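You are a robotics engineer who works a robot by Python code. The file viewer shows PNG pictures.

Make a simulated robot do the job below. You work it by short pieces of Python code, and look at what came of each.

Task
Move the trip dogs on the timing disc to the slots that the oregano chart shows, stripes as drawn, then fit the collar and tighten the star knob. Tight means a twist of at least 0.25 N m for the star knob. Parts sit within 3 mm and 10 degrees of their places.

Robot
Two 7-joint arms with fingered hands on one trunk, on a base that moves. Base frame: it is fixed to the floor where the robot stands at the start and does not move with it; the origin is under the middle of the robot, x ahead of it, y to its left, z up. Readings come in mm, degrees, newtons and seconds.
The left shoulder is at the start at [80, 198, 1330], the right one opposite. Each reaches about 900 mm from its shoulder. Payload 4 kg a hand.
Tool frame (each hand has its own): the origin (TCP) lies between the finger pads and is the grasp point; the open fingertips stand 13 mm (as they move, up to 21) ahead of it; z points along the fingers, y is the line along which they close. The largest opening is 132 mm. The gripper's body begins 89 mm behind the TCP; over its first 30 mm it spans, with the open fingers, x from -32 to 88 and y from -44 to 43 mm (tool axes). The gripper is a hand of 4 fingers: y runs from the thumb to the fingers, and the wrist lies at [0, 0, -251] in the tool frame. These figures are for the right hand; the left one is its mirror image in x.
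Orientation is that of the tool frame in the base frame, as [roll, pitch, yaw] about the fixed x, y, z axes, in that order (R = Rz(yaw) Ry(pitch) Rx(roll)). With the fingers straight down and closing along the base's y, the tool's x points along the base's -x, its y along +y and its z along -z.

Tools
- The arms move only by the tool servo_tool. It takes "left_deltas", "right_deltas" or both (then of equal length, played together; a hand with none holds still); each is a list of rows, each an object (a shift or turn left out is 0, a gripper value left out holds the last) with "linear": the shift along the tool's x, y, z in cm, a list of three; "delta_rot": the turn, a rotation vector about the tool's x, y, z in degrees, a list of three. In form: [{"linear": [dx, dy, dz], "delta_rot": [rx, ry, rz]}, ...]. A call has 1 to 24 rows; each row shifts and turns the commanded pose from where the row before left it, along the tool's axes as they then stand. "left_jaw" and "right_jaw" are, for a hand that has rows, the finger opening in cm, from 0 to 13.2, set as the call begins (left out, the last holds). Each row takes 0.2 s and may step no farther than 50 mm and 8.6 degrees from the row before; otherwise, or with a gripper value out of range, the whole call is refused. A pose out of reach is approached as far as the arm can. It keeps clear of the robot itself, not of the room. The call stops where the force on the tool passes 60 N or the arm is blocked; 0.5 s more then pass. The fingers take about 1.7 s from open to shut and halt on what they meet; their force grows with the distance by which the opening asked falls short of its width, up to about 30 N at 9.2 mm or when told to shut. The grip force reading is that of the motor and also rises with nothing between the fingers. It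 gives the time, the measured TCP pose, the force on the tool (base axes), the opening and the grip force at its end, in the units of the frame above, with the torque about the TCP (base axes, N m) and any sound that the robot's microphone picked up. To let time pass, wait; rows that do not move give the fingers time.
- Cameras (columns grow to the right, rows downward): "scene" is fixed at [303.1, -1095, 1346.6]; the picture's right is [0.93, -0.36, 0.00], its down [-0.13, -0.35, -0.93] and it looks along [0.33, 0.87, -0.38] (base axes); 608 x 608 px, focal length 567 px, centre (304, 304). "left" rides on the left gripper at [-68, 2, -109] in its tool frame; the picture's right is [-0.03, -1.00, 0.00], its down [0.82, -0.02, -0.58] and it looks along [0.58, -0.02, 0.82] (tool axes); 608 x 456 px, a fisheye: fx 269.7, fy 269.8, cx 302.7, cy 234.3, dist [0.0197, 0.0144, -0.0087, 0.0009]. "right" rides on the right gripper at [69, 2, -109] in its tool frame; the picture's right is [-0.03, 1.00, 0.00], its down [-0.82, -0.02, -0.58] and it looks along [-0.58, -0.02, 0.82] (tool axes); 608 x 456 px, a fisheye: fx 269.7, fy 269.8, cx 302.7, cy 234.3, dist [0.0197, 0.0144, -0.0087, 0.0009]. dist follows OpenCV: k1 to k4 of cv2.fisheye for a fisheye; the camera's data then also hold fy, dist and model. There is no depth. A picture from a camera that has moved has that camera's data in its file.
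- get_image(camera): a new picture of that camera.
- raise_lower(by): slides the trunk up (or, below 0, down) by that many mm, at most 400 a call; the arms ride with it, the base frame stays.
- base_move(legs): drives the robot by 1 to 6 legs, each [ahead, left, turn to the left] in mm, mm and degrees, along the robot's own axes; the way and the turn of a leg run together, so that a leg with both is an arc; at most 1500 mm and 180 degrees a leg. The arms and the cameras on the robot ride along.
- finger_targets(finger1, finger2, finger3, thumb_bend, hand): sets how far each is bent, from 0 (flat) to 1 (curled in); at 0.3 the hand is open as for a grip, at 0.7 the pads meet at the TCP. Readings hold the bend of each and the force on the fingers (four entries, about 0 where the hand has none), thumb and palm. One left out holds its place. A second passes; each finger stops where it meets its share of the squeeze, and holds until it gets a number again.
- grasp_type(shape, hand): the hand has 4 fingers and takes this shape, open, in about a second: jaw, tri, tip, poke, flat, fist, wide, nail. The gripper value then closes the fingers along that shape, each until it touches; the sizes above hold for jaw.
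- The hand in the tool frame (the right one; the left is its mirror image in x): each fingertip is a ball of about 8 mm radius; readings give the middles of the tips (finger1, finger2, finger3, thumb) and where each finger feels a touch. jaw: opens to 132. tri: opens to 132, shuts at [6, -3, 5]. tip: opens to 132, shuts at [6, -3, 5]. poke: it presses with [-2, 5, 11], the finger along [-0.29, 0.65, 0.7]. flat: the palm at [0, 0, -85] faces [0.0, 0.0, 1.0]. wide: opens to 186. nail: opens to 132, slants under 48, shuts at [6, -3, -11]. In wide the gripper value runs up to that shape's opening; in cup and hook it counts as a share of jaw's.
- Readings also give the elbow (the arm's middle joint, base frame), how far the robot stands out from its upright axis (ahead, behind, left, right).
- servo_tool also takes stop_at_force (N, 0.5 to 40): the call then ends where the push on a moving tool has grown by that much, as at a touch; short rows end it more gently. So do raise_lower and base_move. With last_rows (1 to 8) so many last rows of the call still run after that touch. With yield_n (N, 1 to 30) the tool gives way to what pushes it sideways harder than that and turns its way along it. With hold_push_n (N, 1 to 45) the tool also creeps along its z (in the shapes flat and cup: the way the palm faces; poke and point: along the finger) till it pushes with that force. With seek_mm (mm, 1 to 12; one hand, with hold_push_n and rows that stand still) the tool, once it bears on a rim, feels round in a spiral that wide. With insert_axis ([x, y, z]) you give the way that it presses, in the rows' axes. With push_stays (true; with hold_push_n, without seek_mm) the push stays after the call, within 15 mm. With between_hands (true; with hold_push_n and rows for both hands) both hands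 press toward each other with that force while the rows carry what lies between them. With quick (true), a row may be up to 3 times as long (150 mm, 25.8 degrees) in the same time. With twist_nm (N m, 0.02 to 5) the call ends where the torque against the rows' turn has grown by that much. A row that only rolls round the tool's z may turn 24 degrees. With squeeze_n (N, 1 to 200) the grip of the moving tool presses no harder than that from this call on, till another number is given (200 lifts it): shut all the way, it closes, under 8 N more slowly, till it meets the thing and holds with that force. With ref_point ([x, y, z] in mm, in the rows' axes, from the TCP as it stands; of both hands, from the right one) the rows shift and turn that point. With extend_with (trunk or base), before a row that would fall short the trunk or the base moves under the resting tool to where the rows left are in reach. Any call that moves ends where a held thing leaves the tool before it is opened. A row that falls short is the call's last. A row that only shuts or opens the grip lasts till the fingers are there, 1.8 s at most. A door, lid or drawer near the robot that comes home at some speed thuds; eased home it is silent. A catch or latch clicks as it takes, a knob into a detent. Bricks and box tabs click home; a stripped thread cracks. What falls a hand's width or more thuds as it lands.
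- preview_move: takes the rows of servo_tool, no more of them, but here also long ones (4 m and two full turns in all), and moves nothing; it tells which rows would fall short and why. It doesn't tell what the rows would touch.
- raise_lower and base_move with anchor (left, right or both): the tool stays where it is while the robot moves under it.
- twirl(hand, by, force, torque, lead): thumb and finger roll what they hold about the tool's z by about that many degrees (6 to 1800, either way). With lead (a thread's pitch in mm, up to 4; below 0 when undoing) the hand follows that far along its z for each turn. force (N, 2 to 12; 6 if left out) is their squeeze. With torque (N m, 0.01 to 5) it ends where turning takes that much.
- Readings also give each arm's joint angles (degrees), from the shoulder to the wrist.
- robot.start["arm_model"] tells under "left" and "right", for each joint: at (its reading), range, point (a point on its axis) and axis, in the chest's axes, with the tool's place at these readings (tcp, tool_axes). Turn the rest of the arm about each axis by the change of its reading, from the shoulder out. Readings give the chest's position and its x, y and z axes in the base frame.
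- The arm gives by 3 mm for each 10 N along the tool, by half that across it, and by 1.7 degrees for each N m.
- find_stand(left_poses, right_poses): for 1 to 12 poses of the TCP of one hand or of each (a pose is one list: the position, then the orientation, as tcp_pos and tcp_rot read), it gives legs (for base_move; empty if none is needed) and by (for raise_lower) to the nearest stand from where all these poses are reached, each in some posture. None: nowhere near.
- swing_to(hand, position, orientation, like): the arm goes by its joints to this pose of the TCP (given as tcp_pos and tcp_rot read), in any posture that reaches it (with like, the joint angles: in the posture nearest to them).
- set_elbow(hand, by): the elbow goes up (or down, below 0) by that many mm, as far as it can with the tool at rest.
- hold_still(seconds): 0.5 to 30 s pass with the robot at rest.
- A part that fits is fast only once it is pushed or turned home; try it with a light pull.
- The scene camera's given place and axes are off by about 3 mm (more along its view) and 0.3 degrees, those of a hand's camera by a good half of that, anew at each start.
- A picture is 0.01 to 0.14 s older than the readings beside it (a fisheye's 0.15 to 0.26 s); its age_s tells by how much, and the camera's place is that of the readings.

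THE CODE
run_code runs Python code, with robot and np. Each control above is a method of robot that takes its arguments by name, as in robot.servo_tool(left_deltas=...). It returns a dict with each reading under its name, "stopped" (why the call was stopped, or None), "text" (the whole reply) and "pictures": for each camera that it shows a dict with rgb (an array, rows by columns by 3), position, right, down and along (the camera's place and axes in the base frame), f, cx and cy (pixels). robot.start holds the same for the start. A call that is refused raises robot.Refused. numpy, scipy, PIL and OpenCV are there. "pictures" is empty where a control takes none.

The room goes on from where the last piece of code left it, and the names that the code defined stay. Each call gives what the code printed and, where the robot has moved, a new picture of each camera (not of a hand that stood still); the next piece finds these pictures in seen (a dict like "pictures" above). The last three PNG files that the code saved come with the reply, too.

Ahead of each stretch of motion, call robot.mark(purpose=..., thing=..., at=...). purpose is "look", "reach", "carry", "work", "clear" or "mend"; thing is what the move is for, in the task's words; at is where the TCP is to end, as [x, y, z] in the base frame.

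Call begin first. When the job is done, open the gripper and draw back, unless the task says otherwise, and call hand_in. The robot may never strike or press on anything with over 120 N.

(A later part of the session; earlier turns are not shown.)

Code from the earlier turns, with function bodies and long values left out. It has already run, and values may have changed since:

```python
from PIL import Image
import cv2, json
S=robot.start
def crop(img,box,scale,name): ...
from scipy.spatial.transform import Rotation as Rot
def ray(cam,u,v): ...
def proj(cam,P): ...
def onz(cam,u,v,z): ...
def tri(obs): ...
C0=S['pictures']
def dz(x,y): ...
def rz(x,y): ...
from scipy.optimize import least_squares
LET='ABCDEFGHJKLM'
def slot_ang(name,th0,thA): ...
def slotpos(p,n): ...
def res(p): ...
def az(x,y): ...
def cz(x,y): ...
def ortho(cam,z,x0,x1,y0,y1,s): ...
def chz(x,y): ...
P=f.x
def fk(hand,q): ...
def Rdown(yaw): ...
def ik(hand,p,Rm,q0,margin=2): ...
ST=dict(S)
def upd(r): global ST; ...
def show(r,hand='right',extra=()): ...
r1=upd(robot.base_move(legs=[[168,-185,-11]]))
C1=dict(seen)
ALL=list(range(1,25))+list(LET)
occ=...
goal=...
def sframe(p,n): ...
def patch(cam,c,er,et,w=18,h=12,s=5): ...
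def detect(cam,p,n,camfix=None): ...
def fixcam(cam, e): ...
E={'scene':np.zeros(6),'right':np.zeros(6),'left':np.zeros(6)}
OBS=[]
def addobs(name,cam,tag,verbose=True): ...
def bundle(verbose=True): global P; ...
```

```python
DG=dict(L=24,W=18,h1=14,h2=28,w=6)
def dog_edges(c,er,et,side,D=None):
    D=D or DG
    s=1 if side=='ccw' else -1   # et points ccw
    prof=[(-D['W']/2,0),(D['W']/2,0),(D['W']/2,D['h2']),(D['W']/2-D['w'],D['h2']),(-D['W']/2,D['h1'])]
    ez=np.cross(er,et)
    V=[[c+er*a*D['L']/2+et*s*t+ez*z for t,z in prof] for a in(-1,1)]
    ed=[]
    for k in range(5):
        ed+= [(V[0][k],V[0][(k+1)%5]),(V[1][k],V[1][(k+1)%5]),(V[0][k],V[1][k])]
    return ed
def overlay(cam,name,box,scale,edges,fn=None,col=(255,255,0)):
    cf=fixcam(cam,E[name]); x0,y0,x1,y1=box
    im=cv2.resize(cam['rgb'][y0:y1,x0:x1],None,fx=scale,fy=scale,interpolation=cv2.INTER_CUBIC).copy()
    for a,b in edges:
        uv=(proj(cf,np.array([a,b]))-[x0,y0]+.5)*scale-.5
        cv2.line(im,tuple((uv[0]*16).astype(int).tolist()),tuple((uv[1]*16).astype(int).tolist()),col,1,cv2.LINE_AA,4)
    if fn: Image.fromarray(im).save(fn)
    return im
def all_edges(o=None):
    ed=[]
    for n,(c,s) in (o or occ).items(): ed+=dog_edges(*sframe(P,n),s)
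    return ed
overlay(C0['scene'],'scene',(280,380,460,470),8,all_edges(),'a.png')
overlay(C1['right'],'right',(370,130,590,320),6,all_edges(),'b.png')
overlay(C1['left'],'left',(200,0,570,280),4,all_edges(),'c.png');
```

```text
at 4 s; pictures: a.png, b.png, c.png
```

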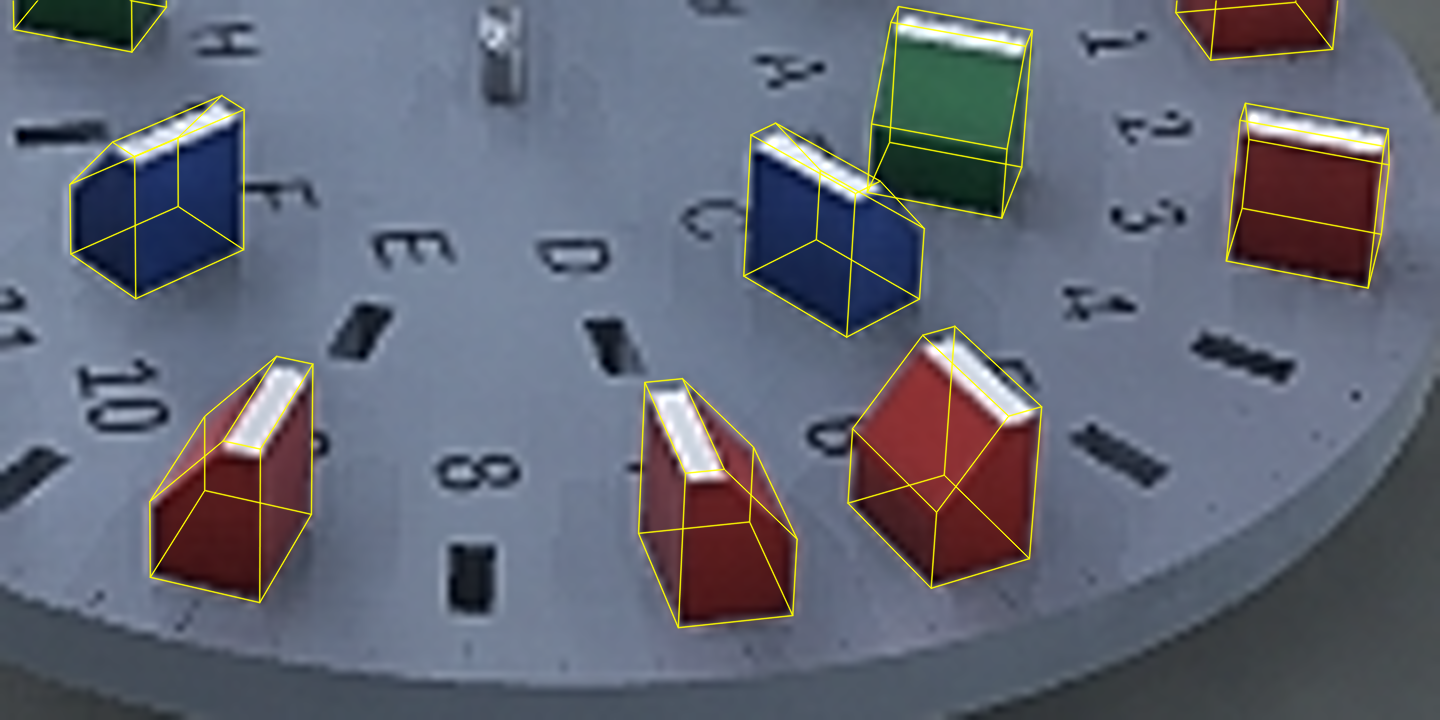

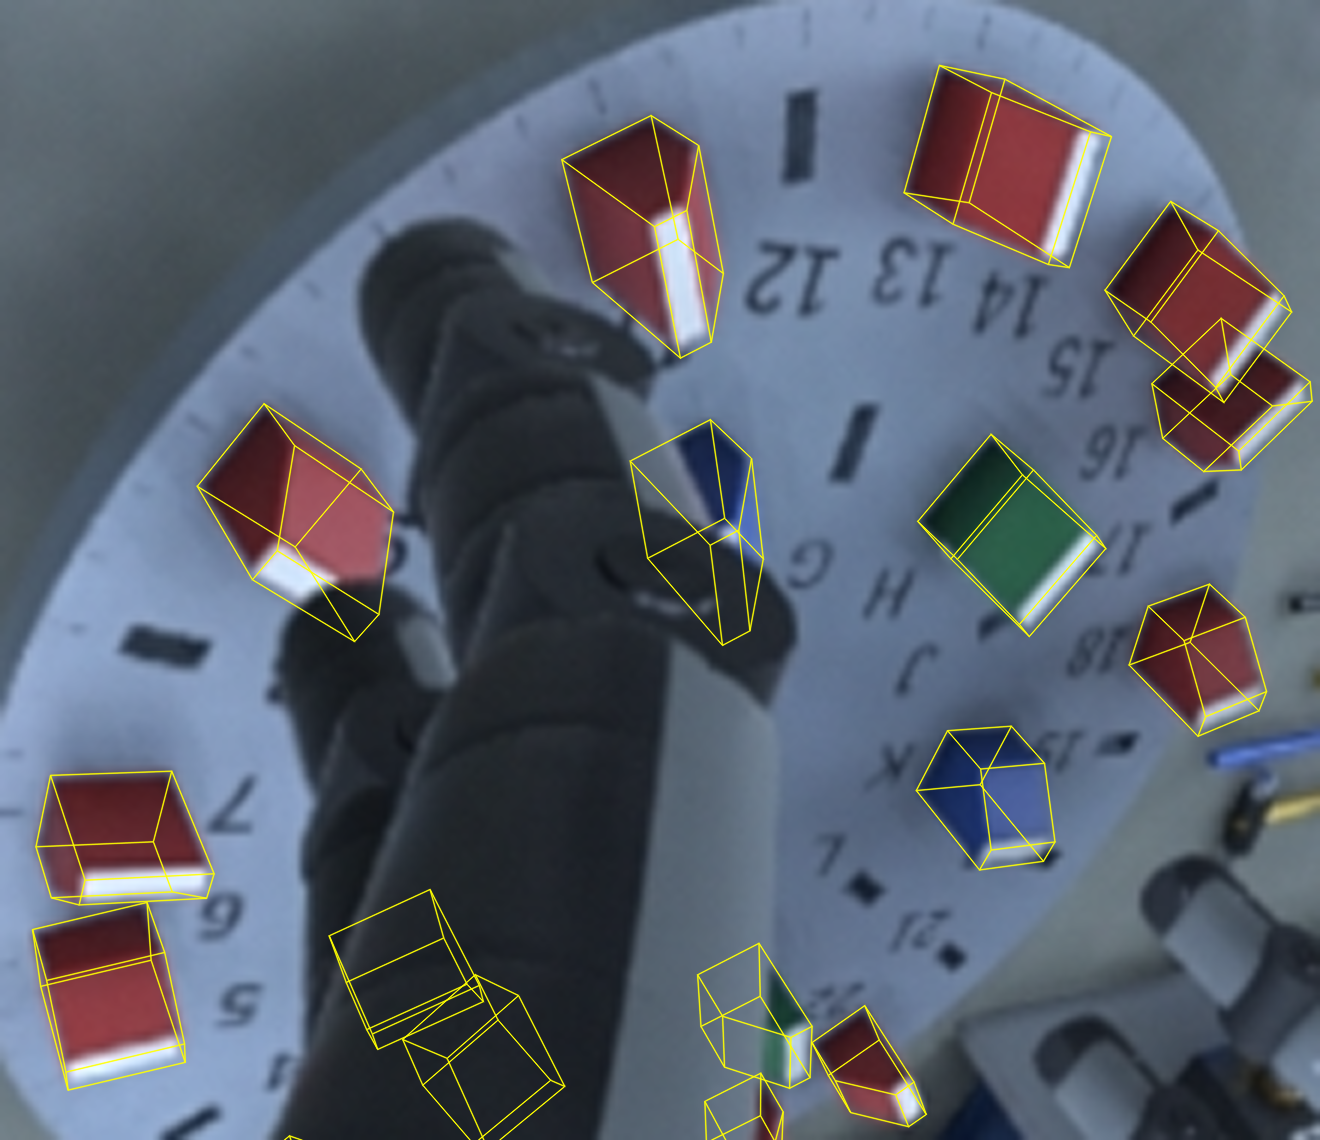

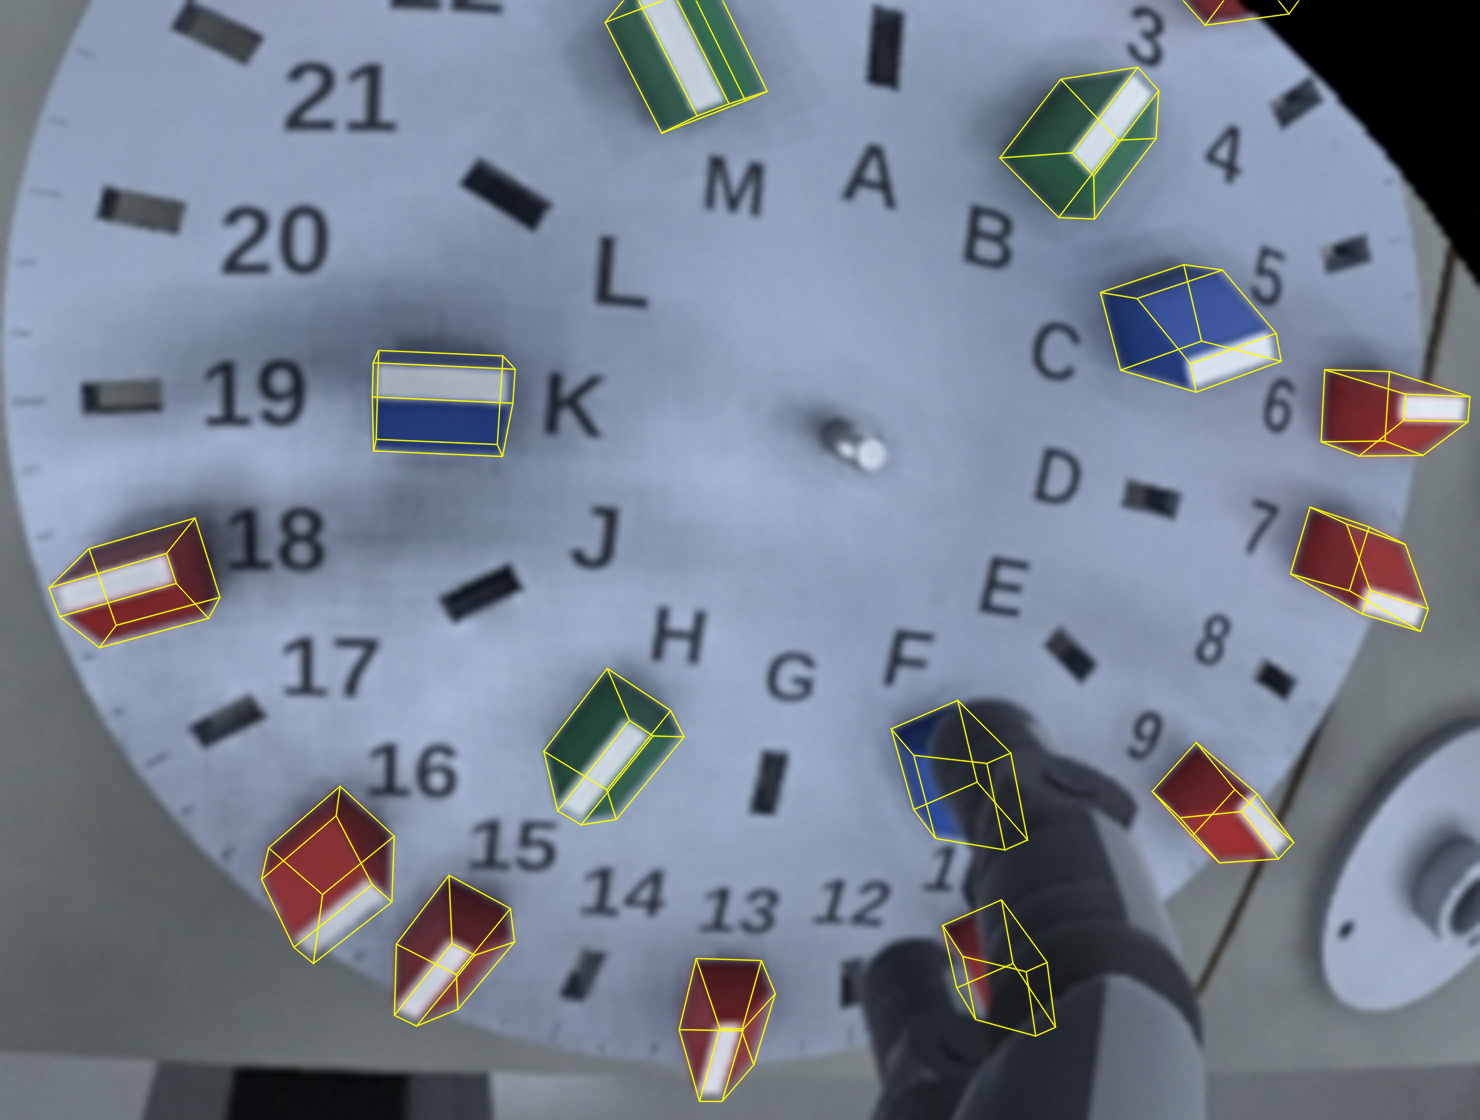

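```python
DG['h2']=27
robot.mark(purpose='reach',thing='first trip dog',at=[520,-545,990])
r1=upd(robot.grasp_type(shape='tip',hand='right')); print(r1['text'])
```

```text
t: 4.5
left_tcp_pos: [586.0, -339.9, 1027.0]
left_tcp_rot: [179.8, -0.1, 169.2]
left_force: [-0.1, 0.2, 0.0]
left_ft_torque: [-0.02, 0.02, -0.02]
left_width: 131.9
left_grasp_force: 0.0
left_shape: jaw
left_bend: [0.3, 0.3, 0.3, 0.3]
left_finger forces: [0.1, 0.0, 0.0, 0.0, 0.0, 0.0]
left_fingertips: [[-17.6, 74.5, 5.6], [17.7, 74.5, 4.5], [17.6, -74.5, 4.8], [-18.2, -74.5, 5.2]]
left_joint angles: [-34.3, -0.9, 68.3, 50.6, 106.1, 163.6, -129.6]
left_elbow: [384.1, -134.1, 1167.9]
right_tcp_pos: [434.3, -642.8, 1025.7]
right_tcp_rot: [179.9, 0.0, 169.0]
right_force: [0.2, -0.5, -0.1]
right_ft_torque: [0.0, -0.02, -0.01]
right_width: 132.0
right_grasp_force: 0.1
right_shape: tip
right_bend: [0.3, 0.3, 0.3, 0.3]
right_finger forces: [0.0, 0.0, 0.1, 0.1, 0.0, 0.1]
right_fingertips: [[18.5, 73.4, 4.7], [-18.1, 74.0, 4.9], [-18.1, -74.3, 5.4], [17.9, -74.3, 4.9]]
right_joint angles: [33.3, -38.7, 93.1, 63.6, 106.0, 163.7, -17.3]
right_elbow: [230.6, -439.9, 1168.7]
trunk travel left (down, up): [-776.0, 64.0]
robot x, y, heading: [147.3, -196.6, -10.5]
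stands out: [550.0, 275.0, 291.0, 467.0]
chest position: [152.1, -197.9, 1366.3]
chest axes: [[0.9818, -0.1899, -0.0013], [0.1899, 0.9818, 0.0008], [0.0012, -0.001, 1.0]]
at 4 s; pictures: scene
```

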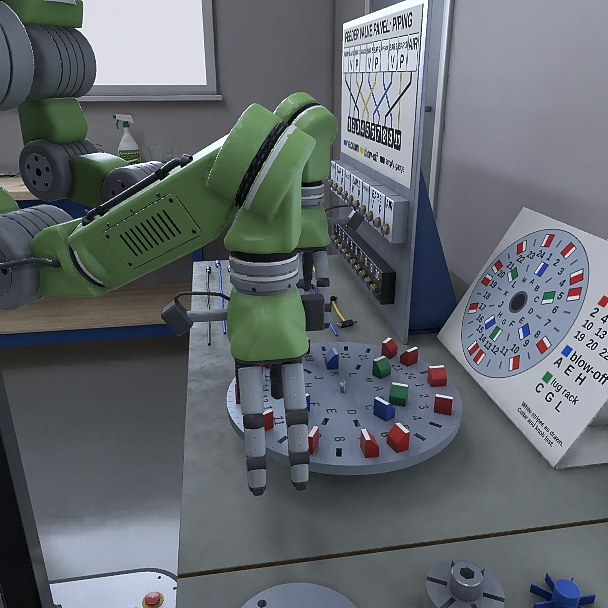

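```python
def pic(name): 
    r=robot.get_image(camera=name); return r['pictures'][name]
C2={k:pic(k) for k in ('right','left')}
OBS=[o for o in OBS if o[3] in('s0','r0')]
addobs('right',C2['right'],'r2'); addobs('left',C2['left'],'l2'); bundle()
# chart plane
csf=fixcam(C0['scene'],E['scene'])
BL=onz(csf,437,336,852); BR=onz(csf,555,468,852); tt=(BR-BL)/np.linalg.norm(BR-BL)
o,d=ray(csf,524,208); TL=o+d*((BL-o)@tt)/(d@tt); print(BL,BR,TL,TL+BR-BL)
CH=dict(BL=BL,BR=BR,TL=TL)
import random, itertools
jobsets=[[(3,2),(7,5),(13,10),(15,14),(18,19),(23,22),(1,24),(6,4),(9,8),(11,13),(16,17),(22,20),('C','E'),('K','H'),('F','A'),('M','L'),('B','G'),('H','C')],
         [(3,2),(7,5),(13,10),(15,14),(18,19),(23,22),(1,24),(6,4),(9,8),(11,13),(16,17),(22,20),('C','E'),('K','H'),('F','A'),('M','L'),('B','C'),('H','G')],
         [(3,2),(7,5),(13,10),(15,14),(18,19),(23,22),(1,24),(6,4),(9,8),(11,13),(16,17),(22,20),('C','E'),('K','A'),('F','H'),('M','L'),('B','G'),('H','C')]]
def adeg(n): return np.degrees(slot_ang(n,P[3],P[4]))
def wrap(a): return (a+180)%360-180
def turn_of(a,b): return wrap(adeg(b)-adeg(a)+(0 if occ[a][1]==goal[b][1] else 180))
def options(a,b,lo=70,hi=335):
    t=turn_of(a,b); o=[]
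    for k in range(-4,6):
        y=adeg(a)+90+180*k
        for t2 in (t,t-360*np.sign(t)):
            if abs(t2)<215 and lo<=y<=hi and lo<=y+t2<=hi: o.append((y,y+t2))
    return o
XY={n:slotpos(P,n)[:2] for n in ALL}
def solve(jobs,iters=30000,seed=0,first=None):
    rnd=random.Random(seed); OP={j:options(*j) for j in jobs}
    D={(a,b):float(np.linalg.norm(XY[a]-XY[b])) for a in ALL for b in ALL}
    def cost(order,ret=False):
        full=set(occ); 
        for a,b in order:
            if b in full: return 1e9
            full.discard(a); full.add(b)
        st=[(0,169,[])]; last=None
        for j in order:
            dist=D[last,j[0]] if last else float(np.linalg.norm(XY[j[0]]-[434,-643]))
            ns=[]
            for y0,y1 in OP[j]:
                c,y,pa=min(((c+abs(y0-y)/60+dist/200+abs(y1-y0)/60,y,pa) for c,y,pa in st),key=lambda z:z[0])
                ns.append((c,y1,pa+[(j,round(y0,1),round(y1,1))] if ret else pa))
            st=ns; last=j[1]
        b=min(st,key=lambda z:z[0]); return b if ret else b[0]
    while True:
        od=jobs[:]; rnd.shuffle(od)
        if first: od.remove(first); od.insert(0,first)
        c=cost(od)
        if c<1e8: break
    best=(c,od); s=1 if first else 0
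    for it in range(iters):
        T=1.0*(1-it/iters)+.02; n=od[:]; i,k=sorted(rnd.sample(range(s,18),2)); m=rnd.random()
        if m<.35: n[i:k+1]=n[i:k+1][::-1]
        elif m<.7: x=n.pop(rnd.choice((i,k))); n.insert(rnd.randrange(s,18),x)
        else: seg=n[i:k+1]; del n[i:k+1]; q=rnd.randrange(s,len(n)+1); n[q:q]=seg
        c2=cost(n)
        if c2<c or rnd.random()<np.exp((c-c2)/T): od,c=n,c2
        if c<best[0]: best=(c,od)
    return cost(best[1],True)
for js in jobsets:
    b=min((solve(js,15000,s) for s in range(2)),key=lambda z:z[0]); print(round(b[0],1),[(j,float(a),float(c)) for j,a,c in b[2]])
```

```text
4 [ 0.1 -2.2 17.6  8.2];   8 [ 1.3 -0.3 17.6  8. ];   12 [ 0.4  1.7 17.2  8. ];   17 [-2.   1.8 17.8  7.6];   19 [-2.7  1.3 17.2  7.8];   20 [-0.7  0.3 15.2  8.4];   G [ 0.4  2.  17.6  7.6];   L [-2.7  0.1 18.8  7.4];
   5 [ 0.7  0.1 17.4  7.4];   8 [ 0.4  0.2 17.   7.4];   14 [-0.1 -0.6 17.8  8. ];   17 [ 0.5 -0.6 17.8  7.8];   19 [-0.1 -0.3 18.6  7.8];   20 [ 0.4 -0.3 17.6  7.4];   D [ 0.   0.4 17.6  7.6];   E [-0.3  0.2 17.8  7.6];   G [-0.3 -0.4 17.6  8. ];   J [ 0.1 -0.8 17.8  7.8];   L [ 0.3 -0.1 17.6  7.4];
disc [ 613.1  -434.37  914.76] -11.53 [145.31  82.08] sd [1.59 1.83 1.66]
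scene [-1.9  -0.43 -0.17  0.09 -0.13  0.05]
right [ 2.9   0.06 -2.9  -0.    0.05  0.16]
left [ 1.36 -1.41  0.47  0.   -0.03 -0.17]
s0 10 mean [-0.01 -0.  ] rms 0.12 | r0 3 mean [-0.01 -0.11] rms 0.09 | r2 8 mean [-0.01  0.05] rms 0.20 | l2 11 mean [-0.02 -0.  ] rms 0.20 | 
[ 930.4 -207.3  852. ] [ 844.3 -625.5  852. ] [1079.1 -237.9 1111. ] [ 993.  -656.1 1111. ]
Traceback (most recent call last):
  File "code12", line 60, in <module>
    b=min((solve(js,15000,s) for s in range(2)),key=lambda z:z[0]); print(round(b[0],1),[(j,float(a),float(c)) for j,a,c in b[2]])
  File "code12", line 60, in <genexpr>
    b=min((solve(js,15000,s) for s in range(2)),key=lambda z:z[0]); print(round(b[0],1),[(j,float(a),float(c)) for j,a,c in b[2]])
           ~~~~~^^^^^^^^^^^^
  File "code12", line 47, in solve
    c=cost(od)
  File "code12", line 40, in cost
    c,y,pa=min(((c+abs(y0-y)/60+dist/200+abs(y1-y0)/60,y,pa) for c,y,pa in st),key=lambda z:z[0])
           ~~~^^^^^^^^^^^^^^^^^^^^^^^^^^^^^^^^^^^^^^^^^^^^^^^^^^^^^^^^^^^^^^^^^^^^^^^^^^^^^^^^^^^
ValueError: min() iterable argument is empty
at 4 s; pictures: none, as the robot has not moved
```

```python
reds=[(3,2),(7,5),(13,10),(15,14),(18,19),(23,22),(1,24),(6,4),(9,8),(11,13),(16,17),(22,20)]
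reds2=[(3,2),(7,5),(13,10),(15,14),(18,19),(23,22),(1,24),(6,4),(9,8),(11,13),(16,17),(22,20)]
blues=[[('C','E'),('K','H'),('F','A')],[('C','E'),('K','A'),('F','H')],[('F','E'),('K','H'),('C','A')]]
greens=[[('M','C'),('B','L'),('H','G')],[('H','L'),('M','C'),('B','G')]]
for bl in blues:
  for gr in greens:
    js=reds+bl+gr
    if any(not options(*j) for j in js): print('skip',bl,gr); continue
    b=min((solve(js,8000,s) for s in range(2)),key=lambda z:z[0]); print(round(b[0],1),[(j,float(a),float(c)) for j,a,c in b[2]])
```

```text
27.8 [((9, 8), 138.5, 153.5), ((7, 5), 168.5, 198.5), (('C', 'E'), 198.5, 138.5), (('F', 'A'), 108.5, 258.5), ((13, 10), 258.5, 303.5), ((11, 13), 288.5, 258.5), ((15, 14), 228.5, 243.5), (('H', 'G'), 228.5, 78.5), ((1, 24), 78.5, 93.5), ((22, 20), 123.5, 153.5), (('K', 'H'), 168.5, 228.5), ((16, 17), 213.5, 198.5), ((18, 19), 183.5, 168.5), ((23, 22), 108.5, 123.5), (('M', 'C'), 108.5, 198.5), ((6, 4), 183.5, 213.5), ((3, 2), 228.5, 243.5), (('B', 'L'), 228.5, 318.5)]
28.4 [((9, 8), 138.5, 153.5), ((7, 5), 168.5, 198.5), (('C', 'E'), 198.5, 138.5), (('M', 'C'), 108.5, 198.5), ((6, 4), 183.5, 213.5), ((3, 2), 228.5, 243.5), (('H', 'L'), 228.5, 318.5), ((22, 20), 303.5, 333.5), ((13, 10), 258.5, 303.5), ((11, 13), 288.5, 258.5), ((15, 14), 228.5, 243.5), ((16, 17), 213.5, 198.5), ((18, 19), 183.5, 168.5), (('K', 'H'), 168.5, 228.5), (('B', 'G'), 228.5, 78.5), (('F', 'A'), 108.5, 258.5), ((1, 24), 258.5, 273.5), ((23, 22), 288.5, 303.5)]
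26.9 [((7, 5), 168.5, 198.5), (('C', 'E'), 198.5, 138.5), ((9, 8), 138.5, 153.5), (('M', 'C'), 108.5, 198.5), ((6, 4), 183.5, 213.5), ((3, 2), 228.5, 243.5), (('B', 'L'), 228.5, 318.5), ((22, 20), 303.5, 333.5), (('H', 'G'), 228.5, 78.5), ((13, 10), 78.5, 123.5), ((11, 13), 108.5, 78.5), (('F', 'H'), 108.5, 228.5), ((15, 14), 228.5, 243.5), ((16, 17), 213.5, 198.5), ((18, 19), 183.5, 168.5), (('K', 'A'), 168.5, 258.5), ((1, 24), 258.5, 273.5), ((23, 22), 288.5, 303.5)]
27.8 [((9, 8), 138.5, 153.5), ((7, 5), 168.5, 198.5), (('C', 'E'), 198.5, 138.5), (('M', 'C'), 108.5, 198.5), ((6, 4), 183.5, 213.5), ((3, 2), 228.5, 243.5), (('H', 'L'), 228.5, 318.5), ((22, 20), 303.5, 333.5), (('B', 'G'), 228.5, 78.5), ((13, 10), 78.5, 123.5), ((11, 13), 108.5, 78.5), (('F', 'H'), 108.5, 228.5), ((15, 14), 228.5, 243.5), ((16, 17), 213.5, 198.5), ((18, 19), 183.5, 168.5), (('K', 'A'), 168.5, 258.5), ((1, 24), 258.5, 273.5), ((23, 22), 288.5, 303.5)]
28.0 [((6, 4), 183.5, 213.5), ((3, 2), 228.5, 243.5), (('H', 'G'), 228.5, 78.5), ((22, 20), 123.5, 153.5), ((18, 19), 183.5, 168.5), (('K', 'H'), 168.5, 228.5), ((16, 17), 213.5, 198.5), ((15, 14), 228.5, 243.5), ((13, 10), 258.5, 303.5), ((11, 13), 288.5, 258.5), (('F', 'E'), 288.5, 138.5), ((9, 8), 138.5, 153.5), ((7, 5), 168.5, 198.5), (('C', 'A'), 198.5, 78.5), ((1, 24), 78.5, 93.5), ((23, 22), 108.5, 123.5), (('M', 'C'), 108.5, 198.5), (('B', 'L'), 228.5, 318.5)]
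28.7 [((7, 5), 168.5, 198.5), ((3, 2), 228.5, 243.5), (('H', 'L'), 228.5, 318.5), ((22, 20), 303.5, 333.5), (('F', 'E'), 288.5, 138.5), ((9, 8), 138.5, 153.5), ((6, 4), 183.5, 213.5), (('C', 'A'), 198.5, 78.5), ((1, 24), 78.5, 93.5), ((23, 22), 108.5, 123.5), (('M', 'C'), 108.5, 198.5), ((16, 17), 213.5, 198.5), ((18, 19), 183.5, 168.5), (('K', 'H'), 168.5, 228.5), ((15, 14), 228.5, 243.5), (('B', 'G'), 228.5, 78.5), ((13, 10), 78.5, 123.5), ((11, 13), 108.5, 78.5)]
at 4 s; pictures: none, as the robot has not moved
```

```python
def pose(hand,st=None):
    st=st or ST
    return np.array(st[hand+'_tcp_pos'],float),Rot.from_euler('xyz',st[hand+'_tcp_rot'],degrees=True).as_matrix()
MOUNT={}
for h in('right','left'):
    p,Rm=pose(h); c=C2[h]
    MOUNT[h]=(Rm.T@(c['position']-p),Rm.T@np.array([c['right'],c['down'],c['along']]).T)
    print(h,MOUNT[h][0])
def simcam(h,p,Rm):
    c=dict(C2[h]); c['position']=p+Rm@MOUNT[h][0]; c['right'],c['down'],c['along']=(Rm@MOUNT[h][1]).T; return c
def chp(u,v): return BL+u*(BR-BL)+v*(TL-BL)
for p,y in [((516,-544,1010),138.5),((516,-544,1026),138.5),((490,-580,1026),138.5),((516,-544,1026),125),((721,-531,1010),228.5)]:
    c=simcam('right',np.array(p,float),Rdown(y))
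    print(p,y,[proj(c,chp(u,v)).round().tolist() for u,v in[(0,1),(.65,.95),(1,.95),(.65,.7),(1,.7)]])
def ease(n):
    # smooth share of the way at the end of each of n rows (trapezoid)
    w=np.ones(n)
    if n>=3: w[0]=w[-1]=.55
    return np.cumsum(w)/w.sum()
def rows_from(p0,R0,poses):
    rows=[]
    for p,Rm in poses:
        rows.append({'linear':(R0.T@(p-p0)/10).tolist(),'delta_rot':np.degrees(Rot.from_matrix(R0.T@Rm).as_rotvec()).tolist()})
        p0,R0=p,Rm
    return rows
def line(p0,R0,p1,R1,n):
    rv=Rot.from_matrix(R0.T@R1).as_rotvec()
    return [(p0+(p1-p0)*s,R0@Rot.from_rotvec(rv*s).as_matrix()) for s in ease(n)]
pl,Rl=pose('left'); pr,Rr=pose('right')
rl=rows_from(pl,Rl,line(pl,Rl,np.array([560,40,1010.]),Rdown(169),11))
rr=rows_from(pr,Rr,line(pr,Rr,np.array([516,-544,1010.]),Rdown(138.5),11))
print(robot.preview_move(left_deltas=rl,right_deltas=rr)['text'])
```

```text
right [  67.1    0.4 -110.7]
left [ -68.8    1.7 -109.7]
(516, -544, 1010) 138.5 [[652.0, 359.0], [531.0, 434.0], [448.0, 466.0], [521.0, 396.0], [437.0, 430.0]]
(516, -544, 1026) 138.5 [[649.0, 352.0], [528.0, 426.0], [446.0, 458.0], [518.0, 388.0], [435.0, 422.0]]
(490, -580, 1026) 138.5 [[657.0, 344.0], [547.0, 417.0], [469.0, 451.0], [537.0, 380.0], [459.0, 416.0]]
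(516, -544, 1026) 125 [[701.0, 288.0], [590.0, 388.0], [509.0, 434.0], [574.0, 350.0], [494.0, 398.0]]
(721, -531, 1010) 228.5 [[265.0, 492.0], [113.0, 444.0], [-13.0, 366.0], [145.0, 391.0], [25.0, 304.0]]
left hand would fall short: row 9, 10, 11 (row 9: the arm would meet the robot's body; short by 26.0 mm and 0.0 degrees; the last pose is in reach with the trunk moved by 50.0 mm; with extend_with the robot looks for a place from which the rows are in reach)
left fingertips at the last pose, as now bent (base frame): [[593.0, 109.0, 1004.0], [557.0, 116.0, 1004.0], [529.0, -29.0, 1005.0], [564.0, -36.0, 1005.0]]
right fingertips at the last pose, as now bent (base frame): [[551.0, -476.0, 1006.0], [578.0, -500.0, 1006.0], [480.0, -611.0, 1006.0], [453.0, -587.0, 1006.0]]
at 4 s; pictures: scene
```

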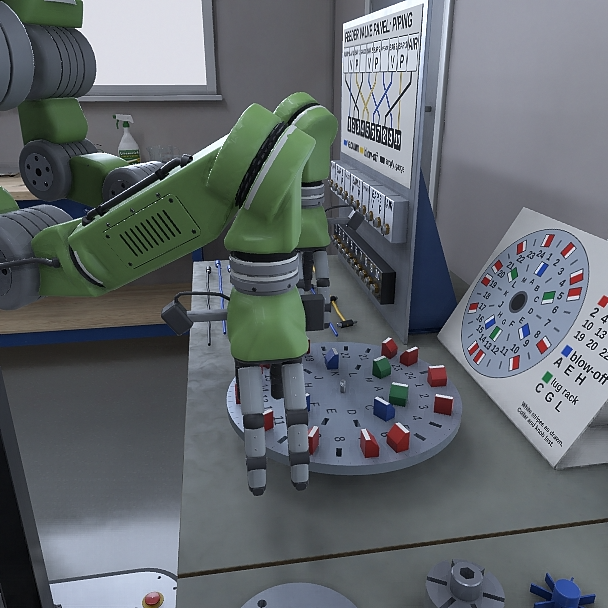

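```python
def tilt(R_,axis,deg): return Rot.from_rotvec(np.radians(deg)*np.array(axis,float)).as_matrix()@R_
for p,y,t in [((485,-585,1025),135,18),((485,-585,1025),140,22),((495,-570,1025),140,22),((495,-570,1025),135,25)]:
    c=simcam('right',np.array(p,float),tilt(Rdown(y),[0,-1,0],t))
    print(p,y,t,[proj(c,chp(u,v)).round().tolist() for u,v in[(0,1),(.68,.95),(1,.95),(.68,.7),(1,.7)]])
for tgt in ([585,-30,1005.],[600,0,1000.],[570,-60,1000.]):
    rl=rows_from(pl,Rl,line(pl,Rl,np.array(tgt),Rdown(169),9))
    rr=rows_from(pr,Rr,line(pr,Rr,np.array([495,-570,1025.]),tilt(Rdown(138),[0,-1,0],22),9))
    print(robot.preview_move(left_deltas=rl,right_deltas=rr)['text'])
```

```text
(485, -585, 1025) 135 18 [[622.0, 263.0], [523.0, 335.0], [464.0, 370.0], [510.0, 303.0], [449.0, 339.0]]
(485, -585, 1025) 140 22 [[595.0, 270.0], [496.0, 332.0], [438.0, 363.0], [485.0, 301.0], [425.0, 333.0]]
(495, -570, 1025) 140 22 [[592.0, 273.0], [490.0, 336.0], [430.0, 366.0], [478.0, 305.0], [417.0, 336.0]]
(495, -570, 1025) 135 25 [[599.0, 242.0], [502.0, 312.0], [445.0, 347.0], [488.0, 282.0], [429.0, 318.0]]
left hand would fall short: row 9 (row 9: the arm would meet the robot's body; short by 13.0 mm and 0.0 degrees; the last pose is in reach with the trunk moved by 50.0 mm; with extend_with the robot looks for a place from which the rows are in reach)
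left fingertips at the last pose, as now bent (base frame): [[617.0, 39.0, 999.0], [582.0, 46.0, 999.0], [553.0, -99.0, 1000.0], [589.0, -106.0, 1000.0]]
right fingertips at the last pose, as now bent (base frame): [[530.0, -503.0, 1035.0], [555.0, -527.0, 1045.0], [463.0, -637.0, 1008.0], [439.0, -613.0, 998.0]]
left hand would fall short: row 8 (row 8: the arm would meet the robot's body; short by 19.0 mm and 0.0 degrees; another posture of the arm reaches the last pose; with extend_with the robot looks for a place from which the rows are in reach)
left fingertips at the last pose, as now bent (base frame): [[632.0, 69.0, 994.0], [597.0, 76.0, 994.0], [568.0, -69.0, 995.0], [604.0, -76.0, 995.0]]
right fingertips at the last pose, as now bent (base frame): [[530.0, -503.0, 1035.0], [555.0, -527.0, 1045.0], [463.0, -637.0, 1008.0], [439.0, -613.0, 998.0]]
every row is in reach
left fingertips at the last pose, as now bent (base frame): [[602.0, 10.0, 995.0], [567.0, 17.0, 995.0], [538.0, -129.0, 995.0], [574.0, -136.0, 995.0]]
right fingertips at the last pose, as now bent (base frame): [[530.0, -503.0, 1035.0], [555.0, -527.0, 1045.0], [463.0, -637.0, 1008.0], [439.0, -613.0, 998.0]]
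at 4 s; pictures: scene
```

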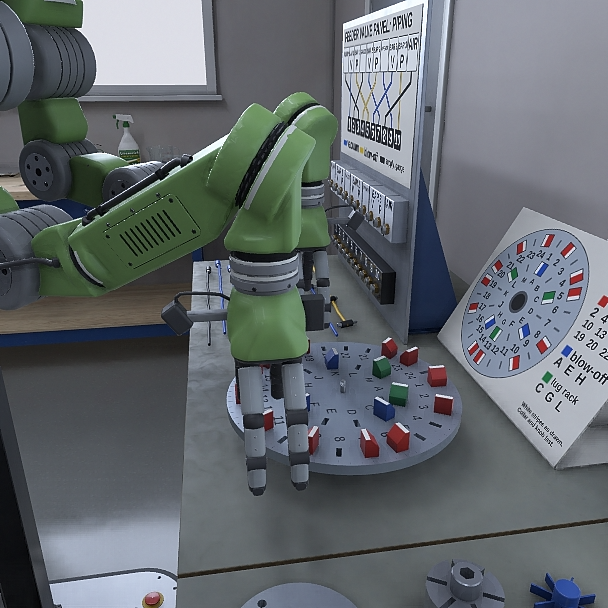

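```python
rl=rows_from(pl,Rl,line(pl,Rl,np.array([570,-60,1000.]),Rdown(169),9))
RL=tilt(Rdown(125),[0,-1,0],20); pL=np.array([490,-578,1022.])
rr=rows_from(pr,Rr,line(pr,Rr,pL,RL,9))
c=simcam('right',pL,RL); print([proj(c,chp(u,v)).round().tolist() for u,v in[(0,1),(.68,.95),(1,.95),(.68,.7),(1,.7)]])
robot.mark(purpose='look',thing='oregano chart, on the way to the first trip dog',at=pL.tolist())
r1=upd(robot.servo_tool(left_deltas=rl,right_deltas=rr,right_jaw=4.0)); print(r1['text'])
C3={k:pic(k) for k in ('right','left','scene')}
Image.fromarray(cv2.resize(C3['right']['rgb'][::-1,::-1].copy(),None,fx=2.5,fy=2.5,interpolation=cv2.INTER_CUBIC)).save('a.png')
def planeview(cam,o,ex,ey,w,h,s):
    A,B=np.meshgrid(np.arange(0,w,1/s),np.arange(0,h,1/s))
    uv=proj(cam,o+A[...,None]*ex+B[...,None]*ey).astype(np.float32)
    return cv2.remap(cam['rgb'],uv[...,0],uv[...,1],cv2.INTER_CUBIC)
ey=(BL-TL)/np.linalg.norm(BL-TL)
Image.fromarray(planeview(fixcam(C3['right'],E['right']),TL-20*tt-20*ey,tt,ey,480,350,2.5)).save('b.png')
```

```text
[[643.0, 212.0], [552.0, 301.0], [496.0, 344.0], [534.0, 271.0], [478.0, 315.0]]
t: 7.3
left_tcp_pos: [572.2, -60.2, 999.2]
left_tcp_rot: [179.8, -0.1, 169.2]
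left_force: [-0.4, 1.1, 0.0]
left_ft_torque: [0.0, 0.01, -0.02]
left_width: 131.9
left_grasp_force: 0.2
left_shape: jaw
left_bend: [0.3, 0.3, 0.3, 0.3]
left_finger forces: [0.1, 0.1, 0.1, 0.0, 0.1, 0.0]
left_fingertips: [[-17.6, 74.5, 5.6], [17.7, 74.5, 4.5], [17.6, -74.5, 4.8], [-18.2, -74.5, 5.2]]
left_joint angles: [3.1, -48.5, 91.2, 71.1, 117.4, 150.8, -155.6]
left_elbow: [275.9, -18.4, 1161.2]
right_tcp_pos: [491.0, -577.2, 1023.2]
right_tcp_rot: [163.5, 11.2, 123.6]
right_force: [-0.1, 0.1, -0.6]
right_ft_torque: [0.02, -0.02, 0.01]
right_width: 39.2
right_grasp_force: 0.1
right_shape: tip
right_bend: [0.58, 0.58, 0.58, 0.58]
right_finger forces: [0.1, 0.0, 0.0, 0.0, 0.0, 0.0]
right_fingertips: [[17.3, 28.1, 5.4], [-18.2, 28.2, 5.2], [-17.8, -27.8, 4.8], [18.9, -28.0, 4.9]]
right_joint angles: [28.1, -35.2, 62.1, 101.1, 134.9, 146.0, 53.9]
right_elbow: [200.4, -412.9, 1101.0]
left joints allow a turn about the tool's z of: [10.0, -340.0]
right joints allow a turn about the tool's z of: [130.0, -40.0]
trunk travel left (down, up): [-776.0, 64.0]
robot x, y, heading: [147.3, -196.6, -10.5]
stands out: [484.0, 275.0, 298.0, 381.0]
chest position: [150.3, -197.3, 1371.3]
chest axes: [[0.9818, -0.1899, -0.001], [0.1899, 0.9818, 0.0001], [0.0009, -0.0003, 1.0]]
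at 7 s; pictures: scene, right, left, a.png, b.png
```

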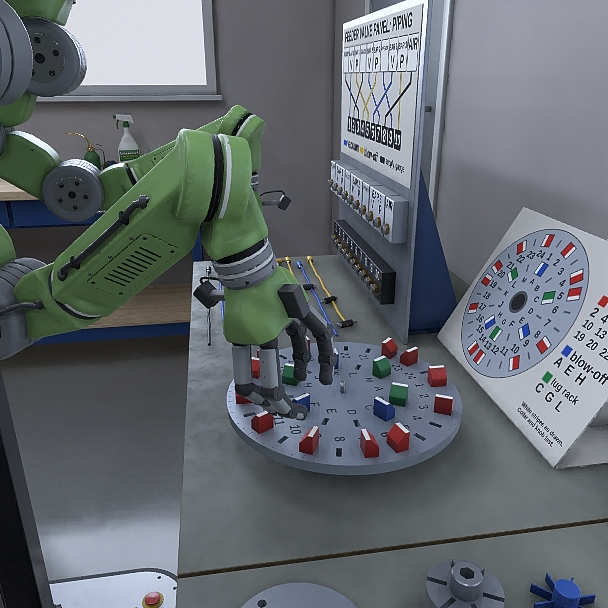

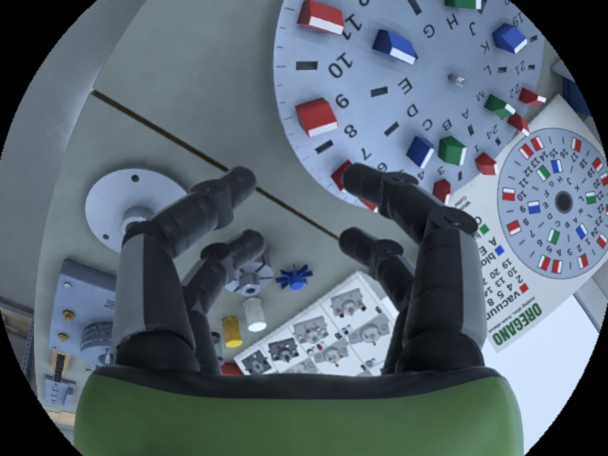

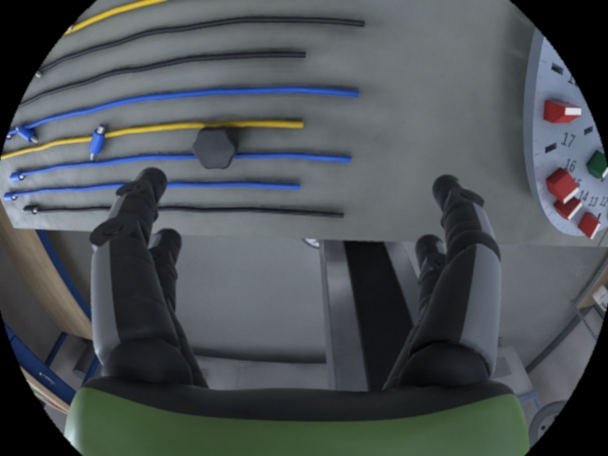

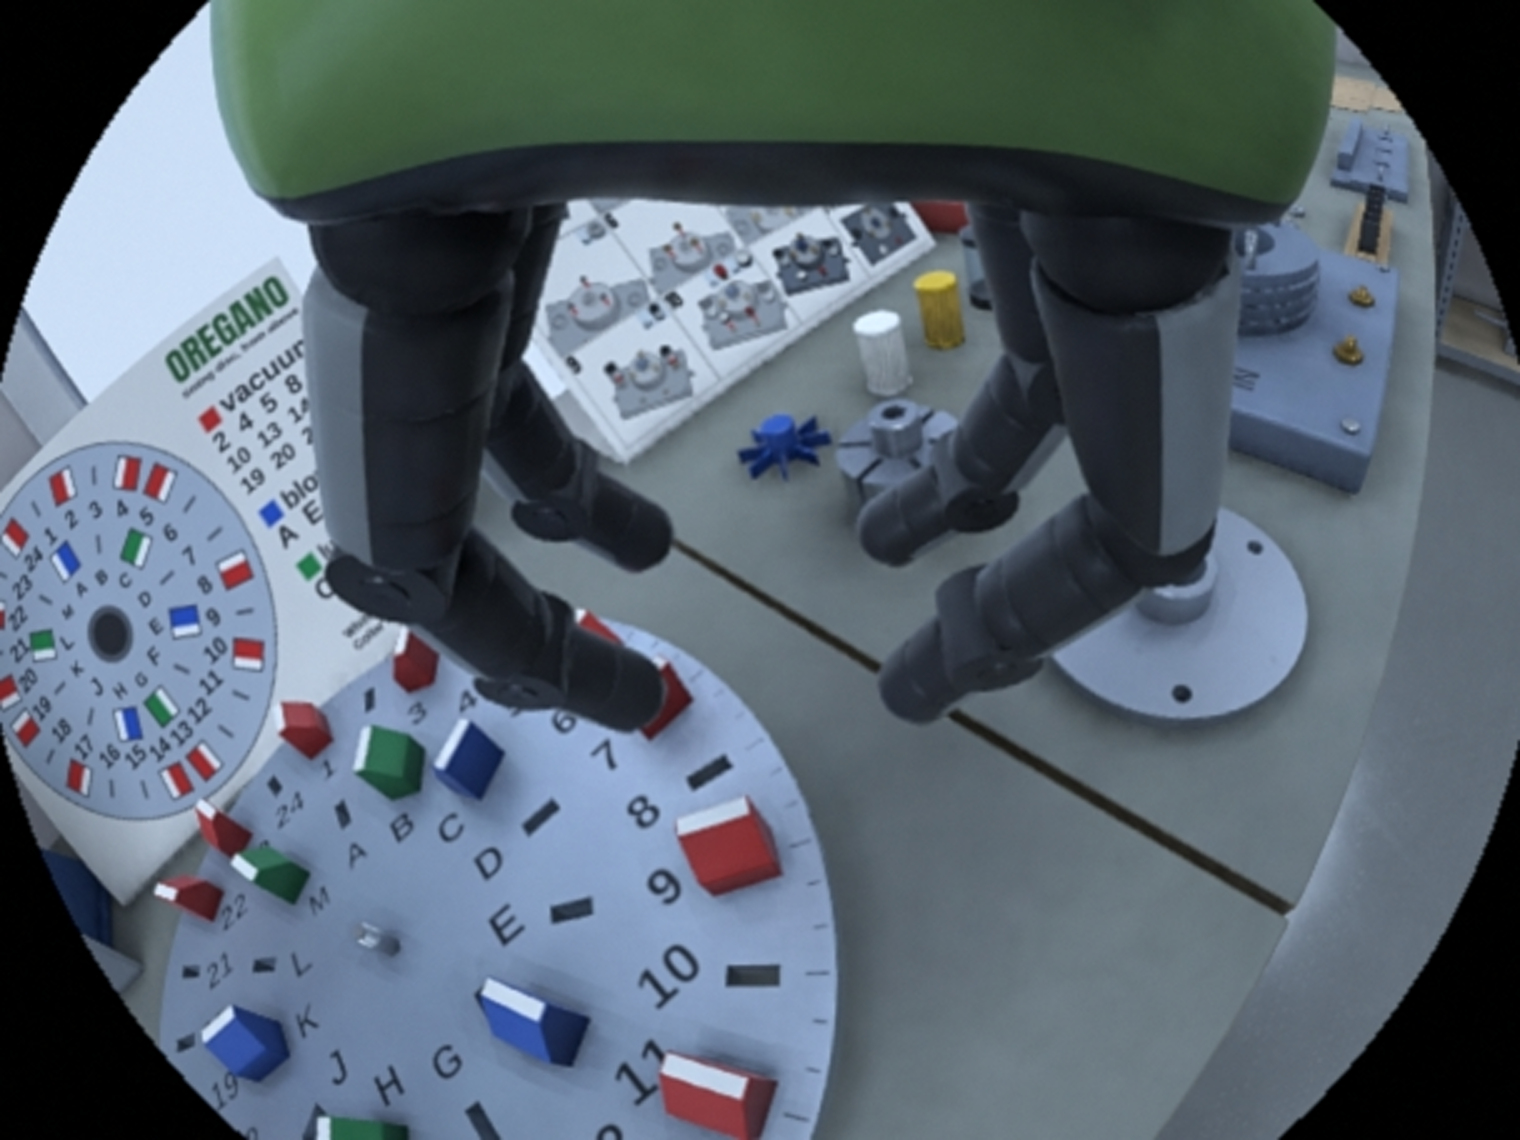

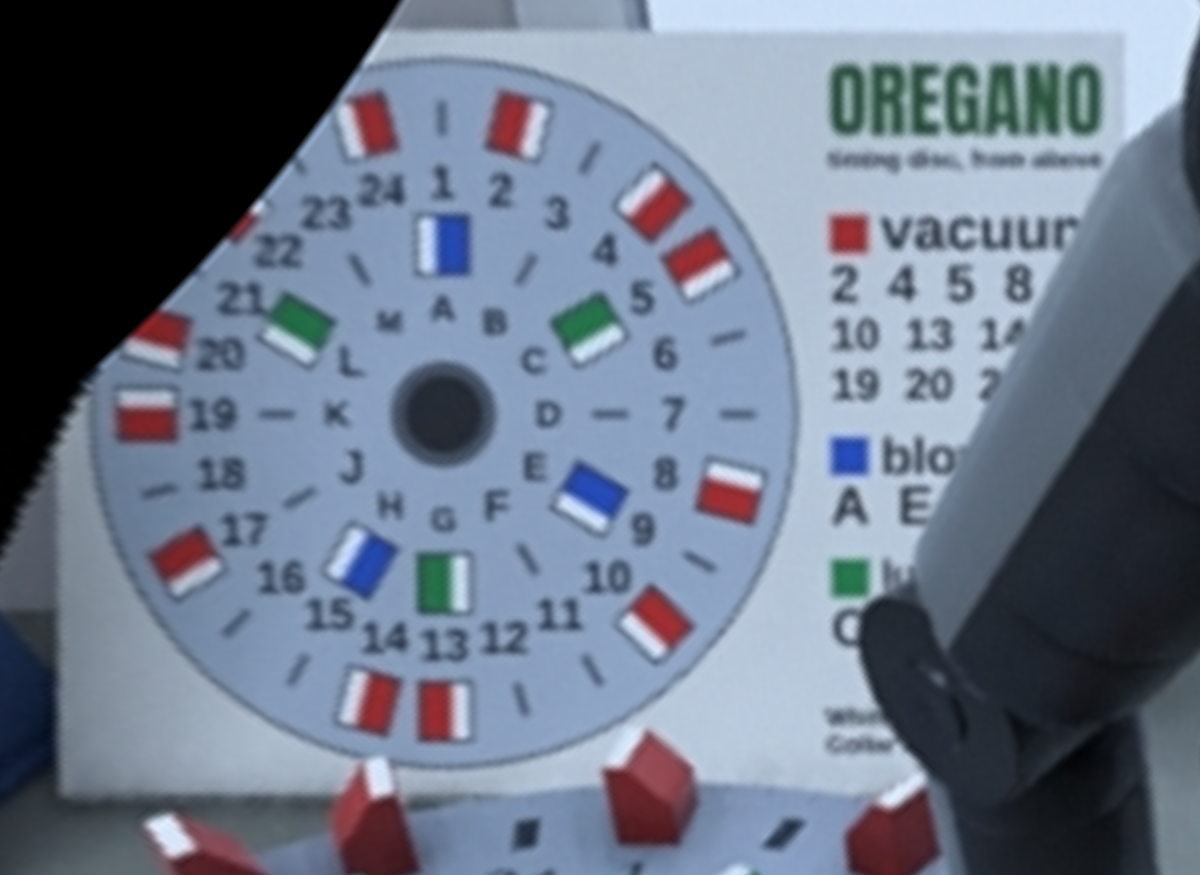

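```python
addobs('right',C3['right'],'r3'); addobs('left',C3['left'],'l3'); bundle()
pr,Rr=pose('right')
def toolcam(cam,p,Rm):
    c=dict(cam); c['position']=Rm.T@(cam['position']-p)
    for k in('right','down','along'): c[k]=Rm.T@cam[k]
    return c
tc=toolcam(fixcam(C3['right'],E['right']),pr,Rr); print(tc['position'], toolcam(C3['right'],pr,Rr)['position'])
def sideview(tc,x,s=7):
    im=planeview(tc,np.array([x,-80,-70.]),np.array([0,1.,0]),np.array([0,0,1.]),160,100,s).copy()
    im=np.clip(im.astype(float)*1.8,0,255).astype(np.uint8)
    for y in range(-80,81,10): cv2.line(im,((y+80)*s,0),((y+80)*s,100*s),(255,255,0) if y==0 else (90,90,0),1)
    for z in range(-70,31,10): cv2.line(im,(0,(z+70)*s),(160*s,(z+70)*s),(255,255,0) if z==0 else (90,90,0),1)
    return im
a=sideview(tc,18); b=sideview(tc,-18)
for im,ks in((a,(0,3)),(b,(1,2))):
    for k in ks:
        t=ST['right_fingertips'][k]; cv2.circle(im,(int((t[1]+80)*7),int((t[2]+70)*7)),56,(255,0,0),1)
Image.fromarray(np.vstack([a,b])).save('a.png')
crop(C3['scene']['rgb'],(210,270,360,440),7,'b.png')
crop(C3['left']['rgb'],(150,90,290,210),7,'c.png')
```

```text
2 [ 2.  -0.1 18.2  7.8];   8 [ 0.7  1.6 17.8  8. ];   10 [-0.4  1.5 17.2  7.4];   20 [ 0.3 -1.4 17.2  7.6];   21 [ 1.  -1.3 18.   7.2];   24 [ 1.7 -0.8 17.8  7.6];   A [ 1.7 -0.6 17.8  7.6];   D [ 0.8  1.5 17.8  8. ];   E [ 0.   1.6 17.6  7.6];   L [ 0.7 -1.3 17.8  7.4];
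   17 [-0.4 -0.3 17.8  7.4];   19 [-0.5 -0.  17.8  7.2];   J [-0.1  0.  17.2  7.6];
disc [ 612.18 -435.89  915.52] -11.55 [145.15  82.04] sd [0.57 0.63 1.26]
scene [-2.18 -0.34 -1.06  0.09 -0.13  0.06]
right [ 1.54 -0.17 -3.68 -0.03  0.02  0.19]
left [ 2.93 -0.72  0.43 -0.03 -0.01 -0.14]
s0 10 mean [-0.01 -0.  ] rms 0.13 | r0 3 mean [-0.05 -0.11] rms 0.10 | r2 8 mean [0.02 0.06] rms 0.20 | l2 11 mean [-0. -0.] rms 0.21 | r3 10 mean [-0.01  0.  ] rms 0.08 | l3 3 mean [-0.04  0.03] rms 0.16 | 
[  69.9    2.3 -112.8] [  67.7    0.7 -109.9]
at 7 s; pictures: a.png, b.png, c.png
```

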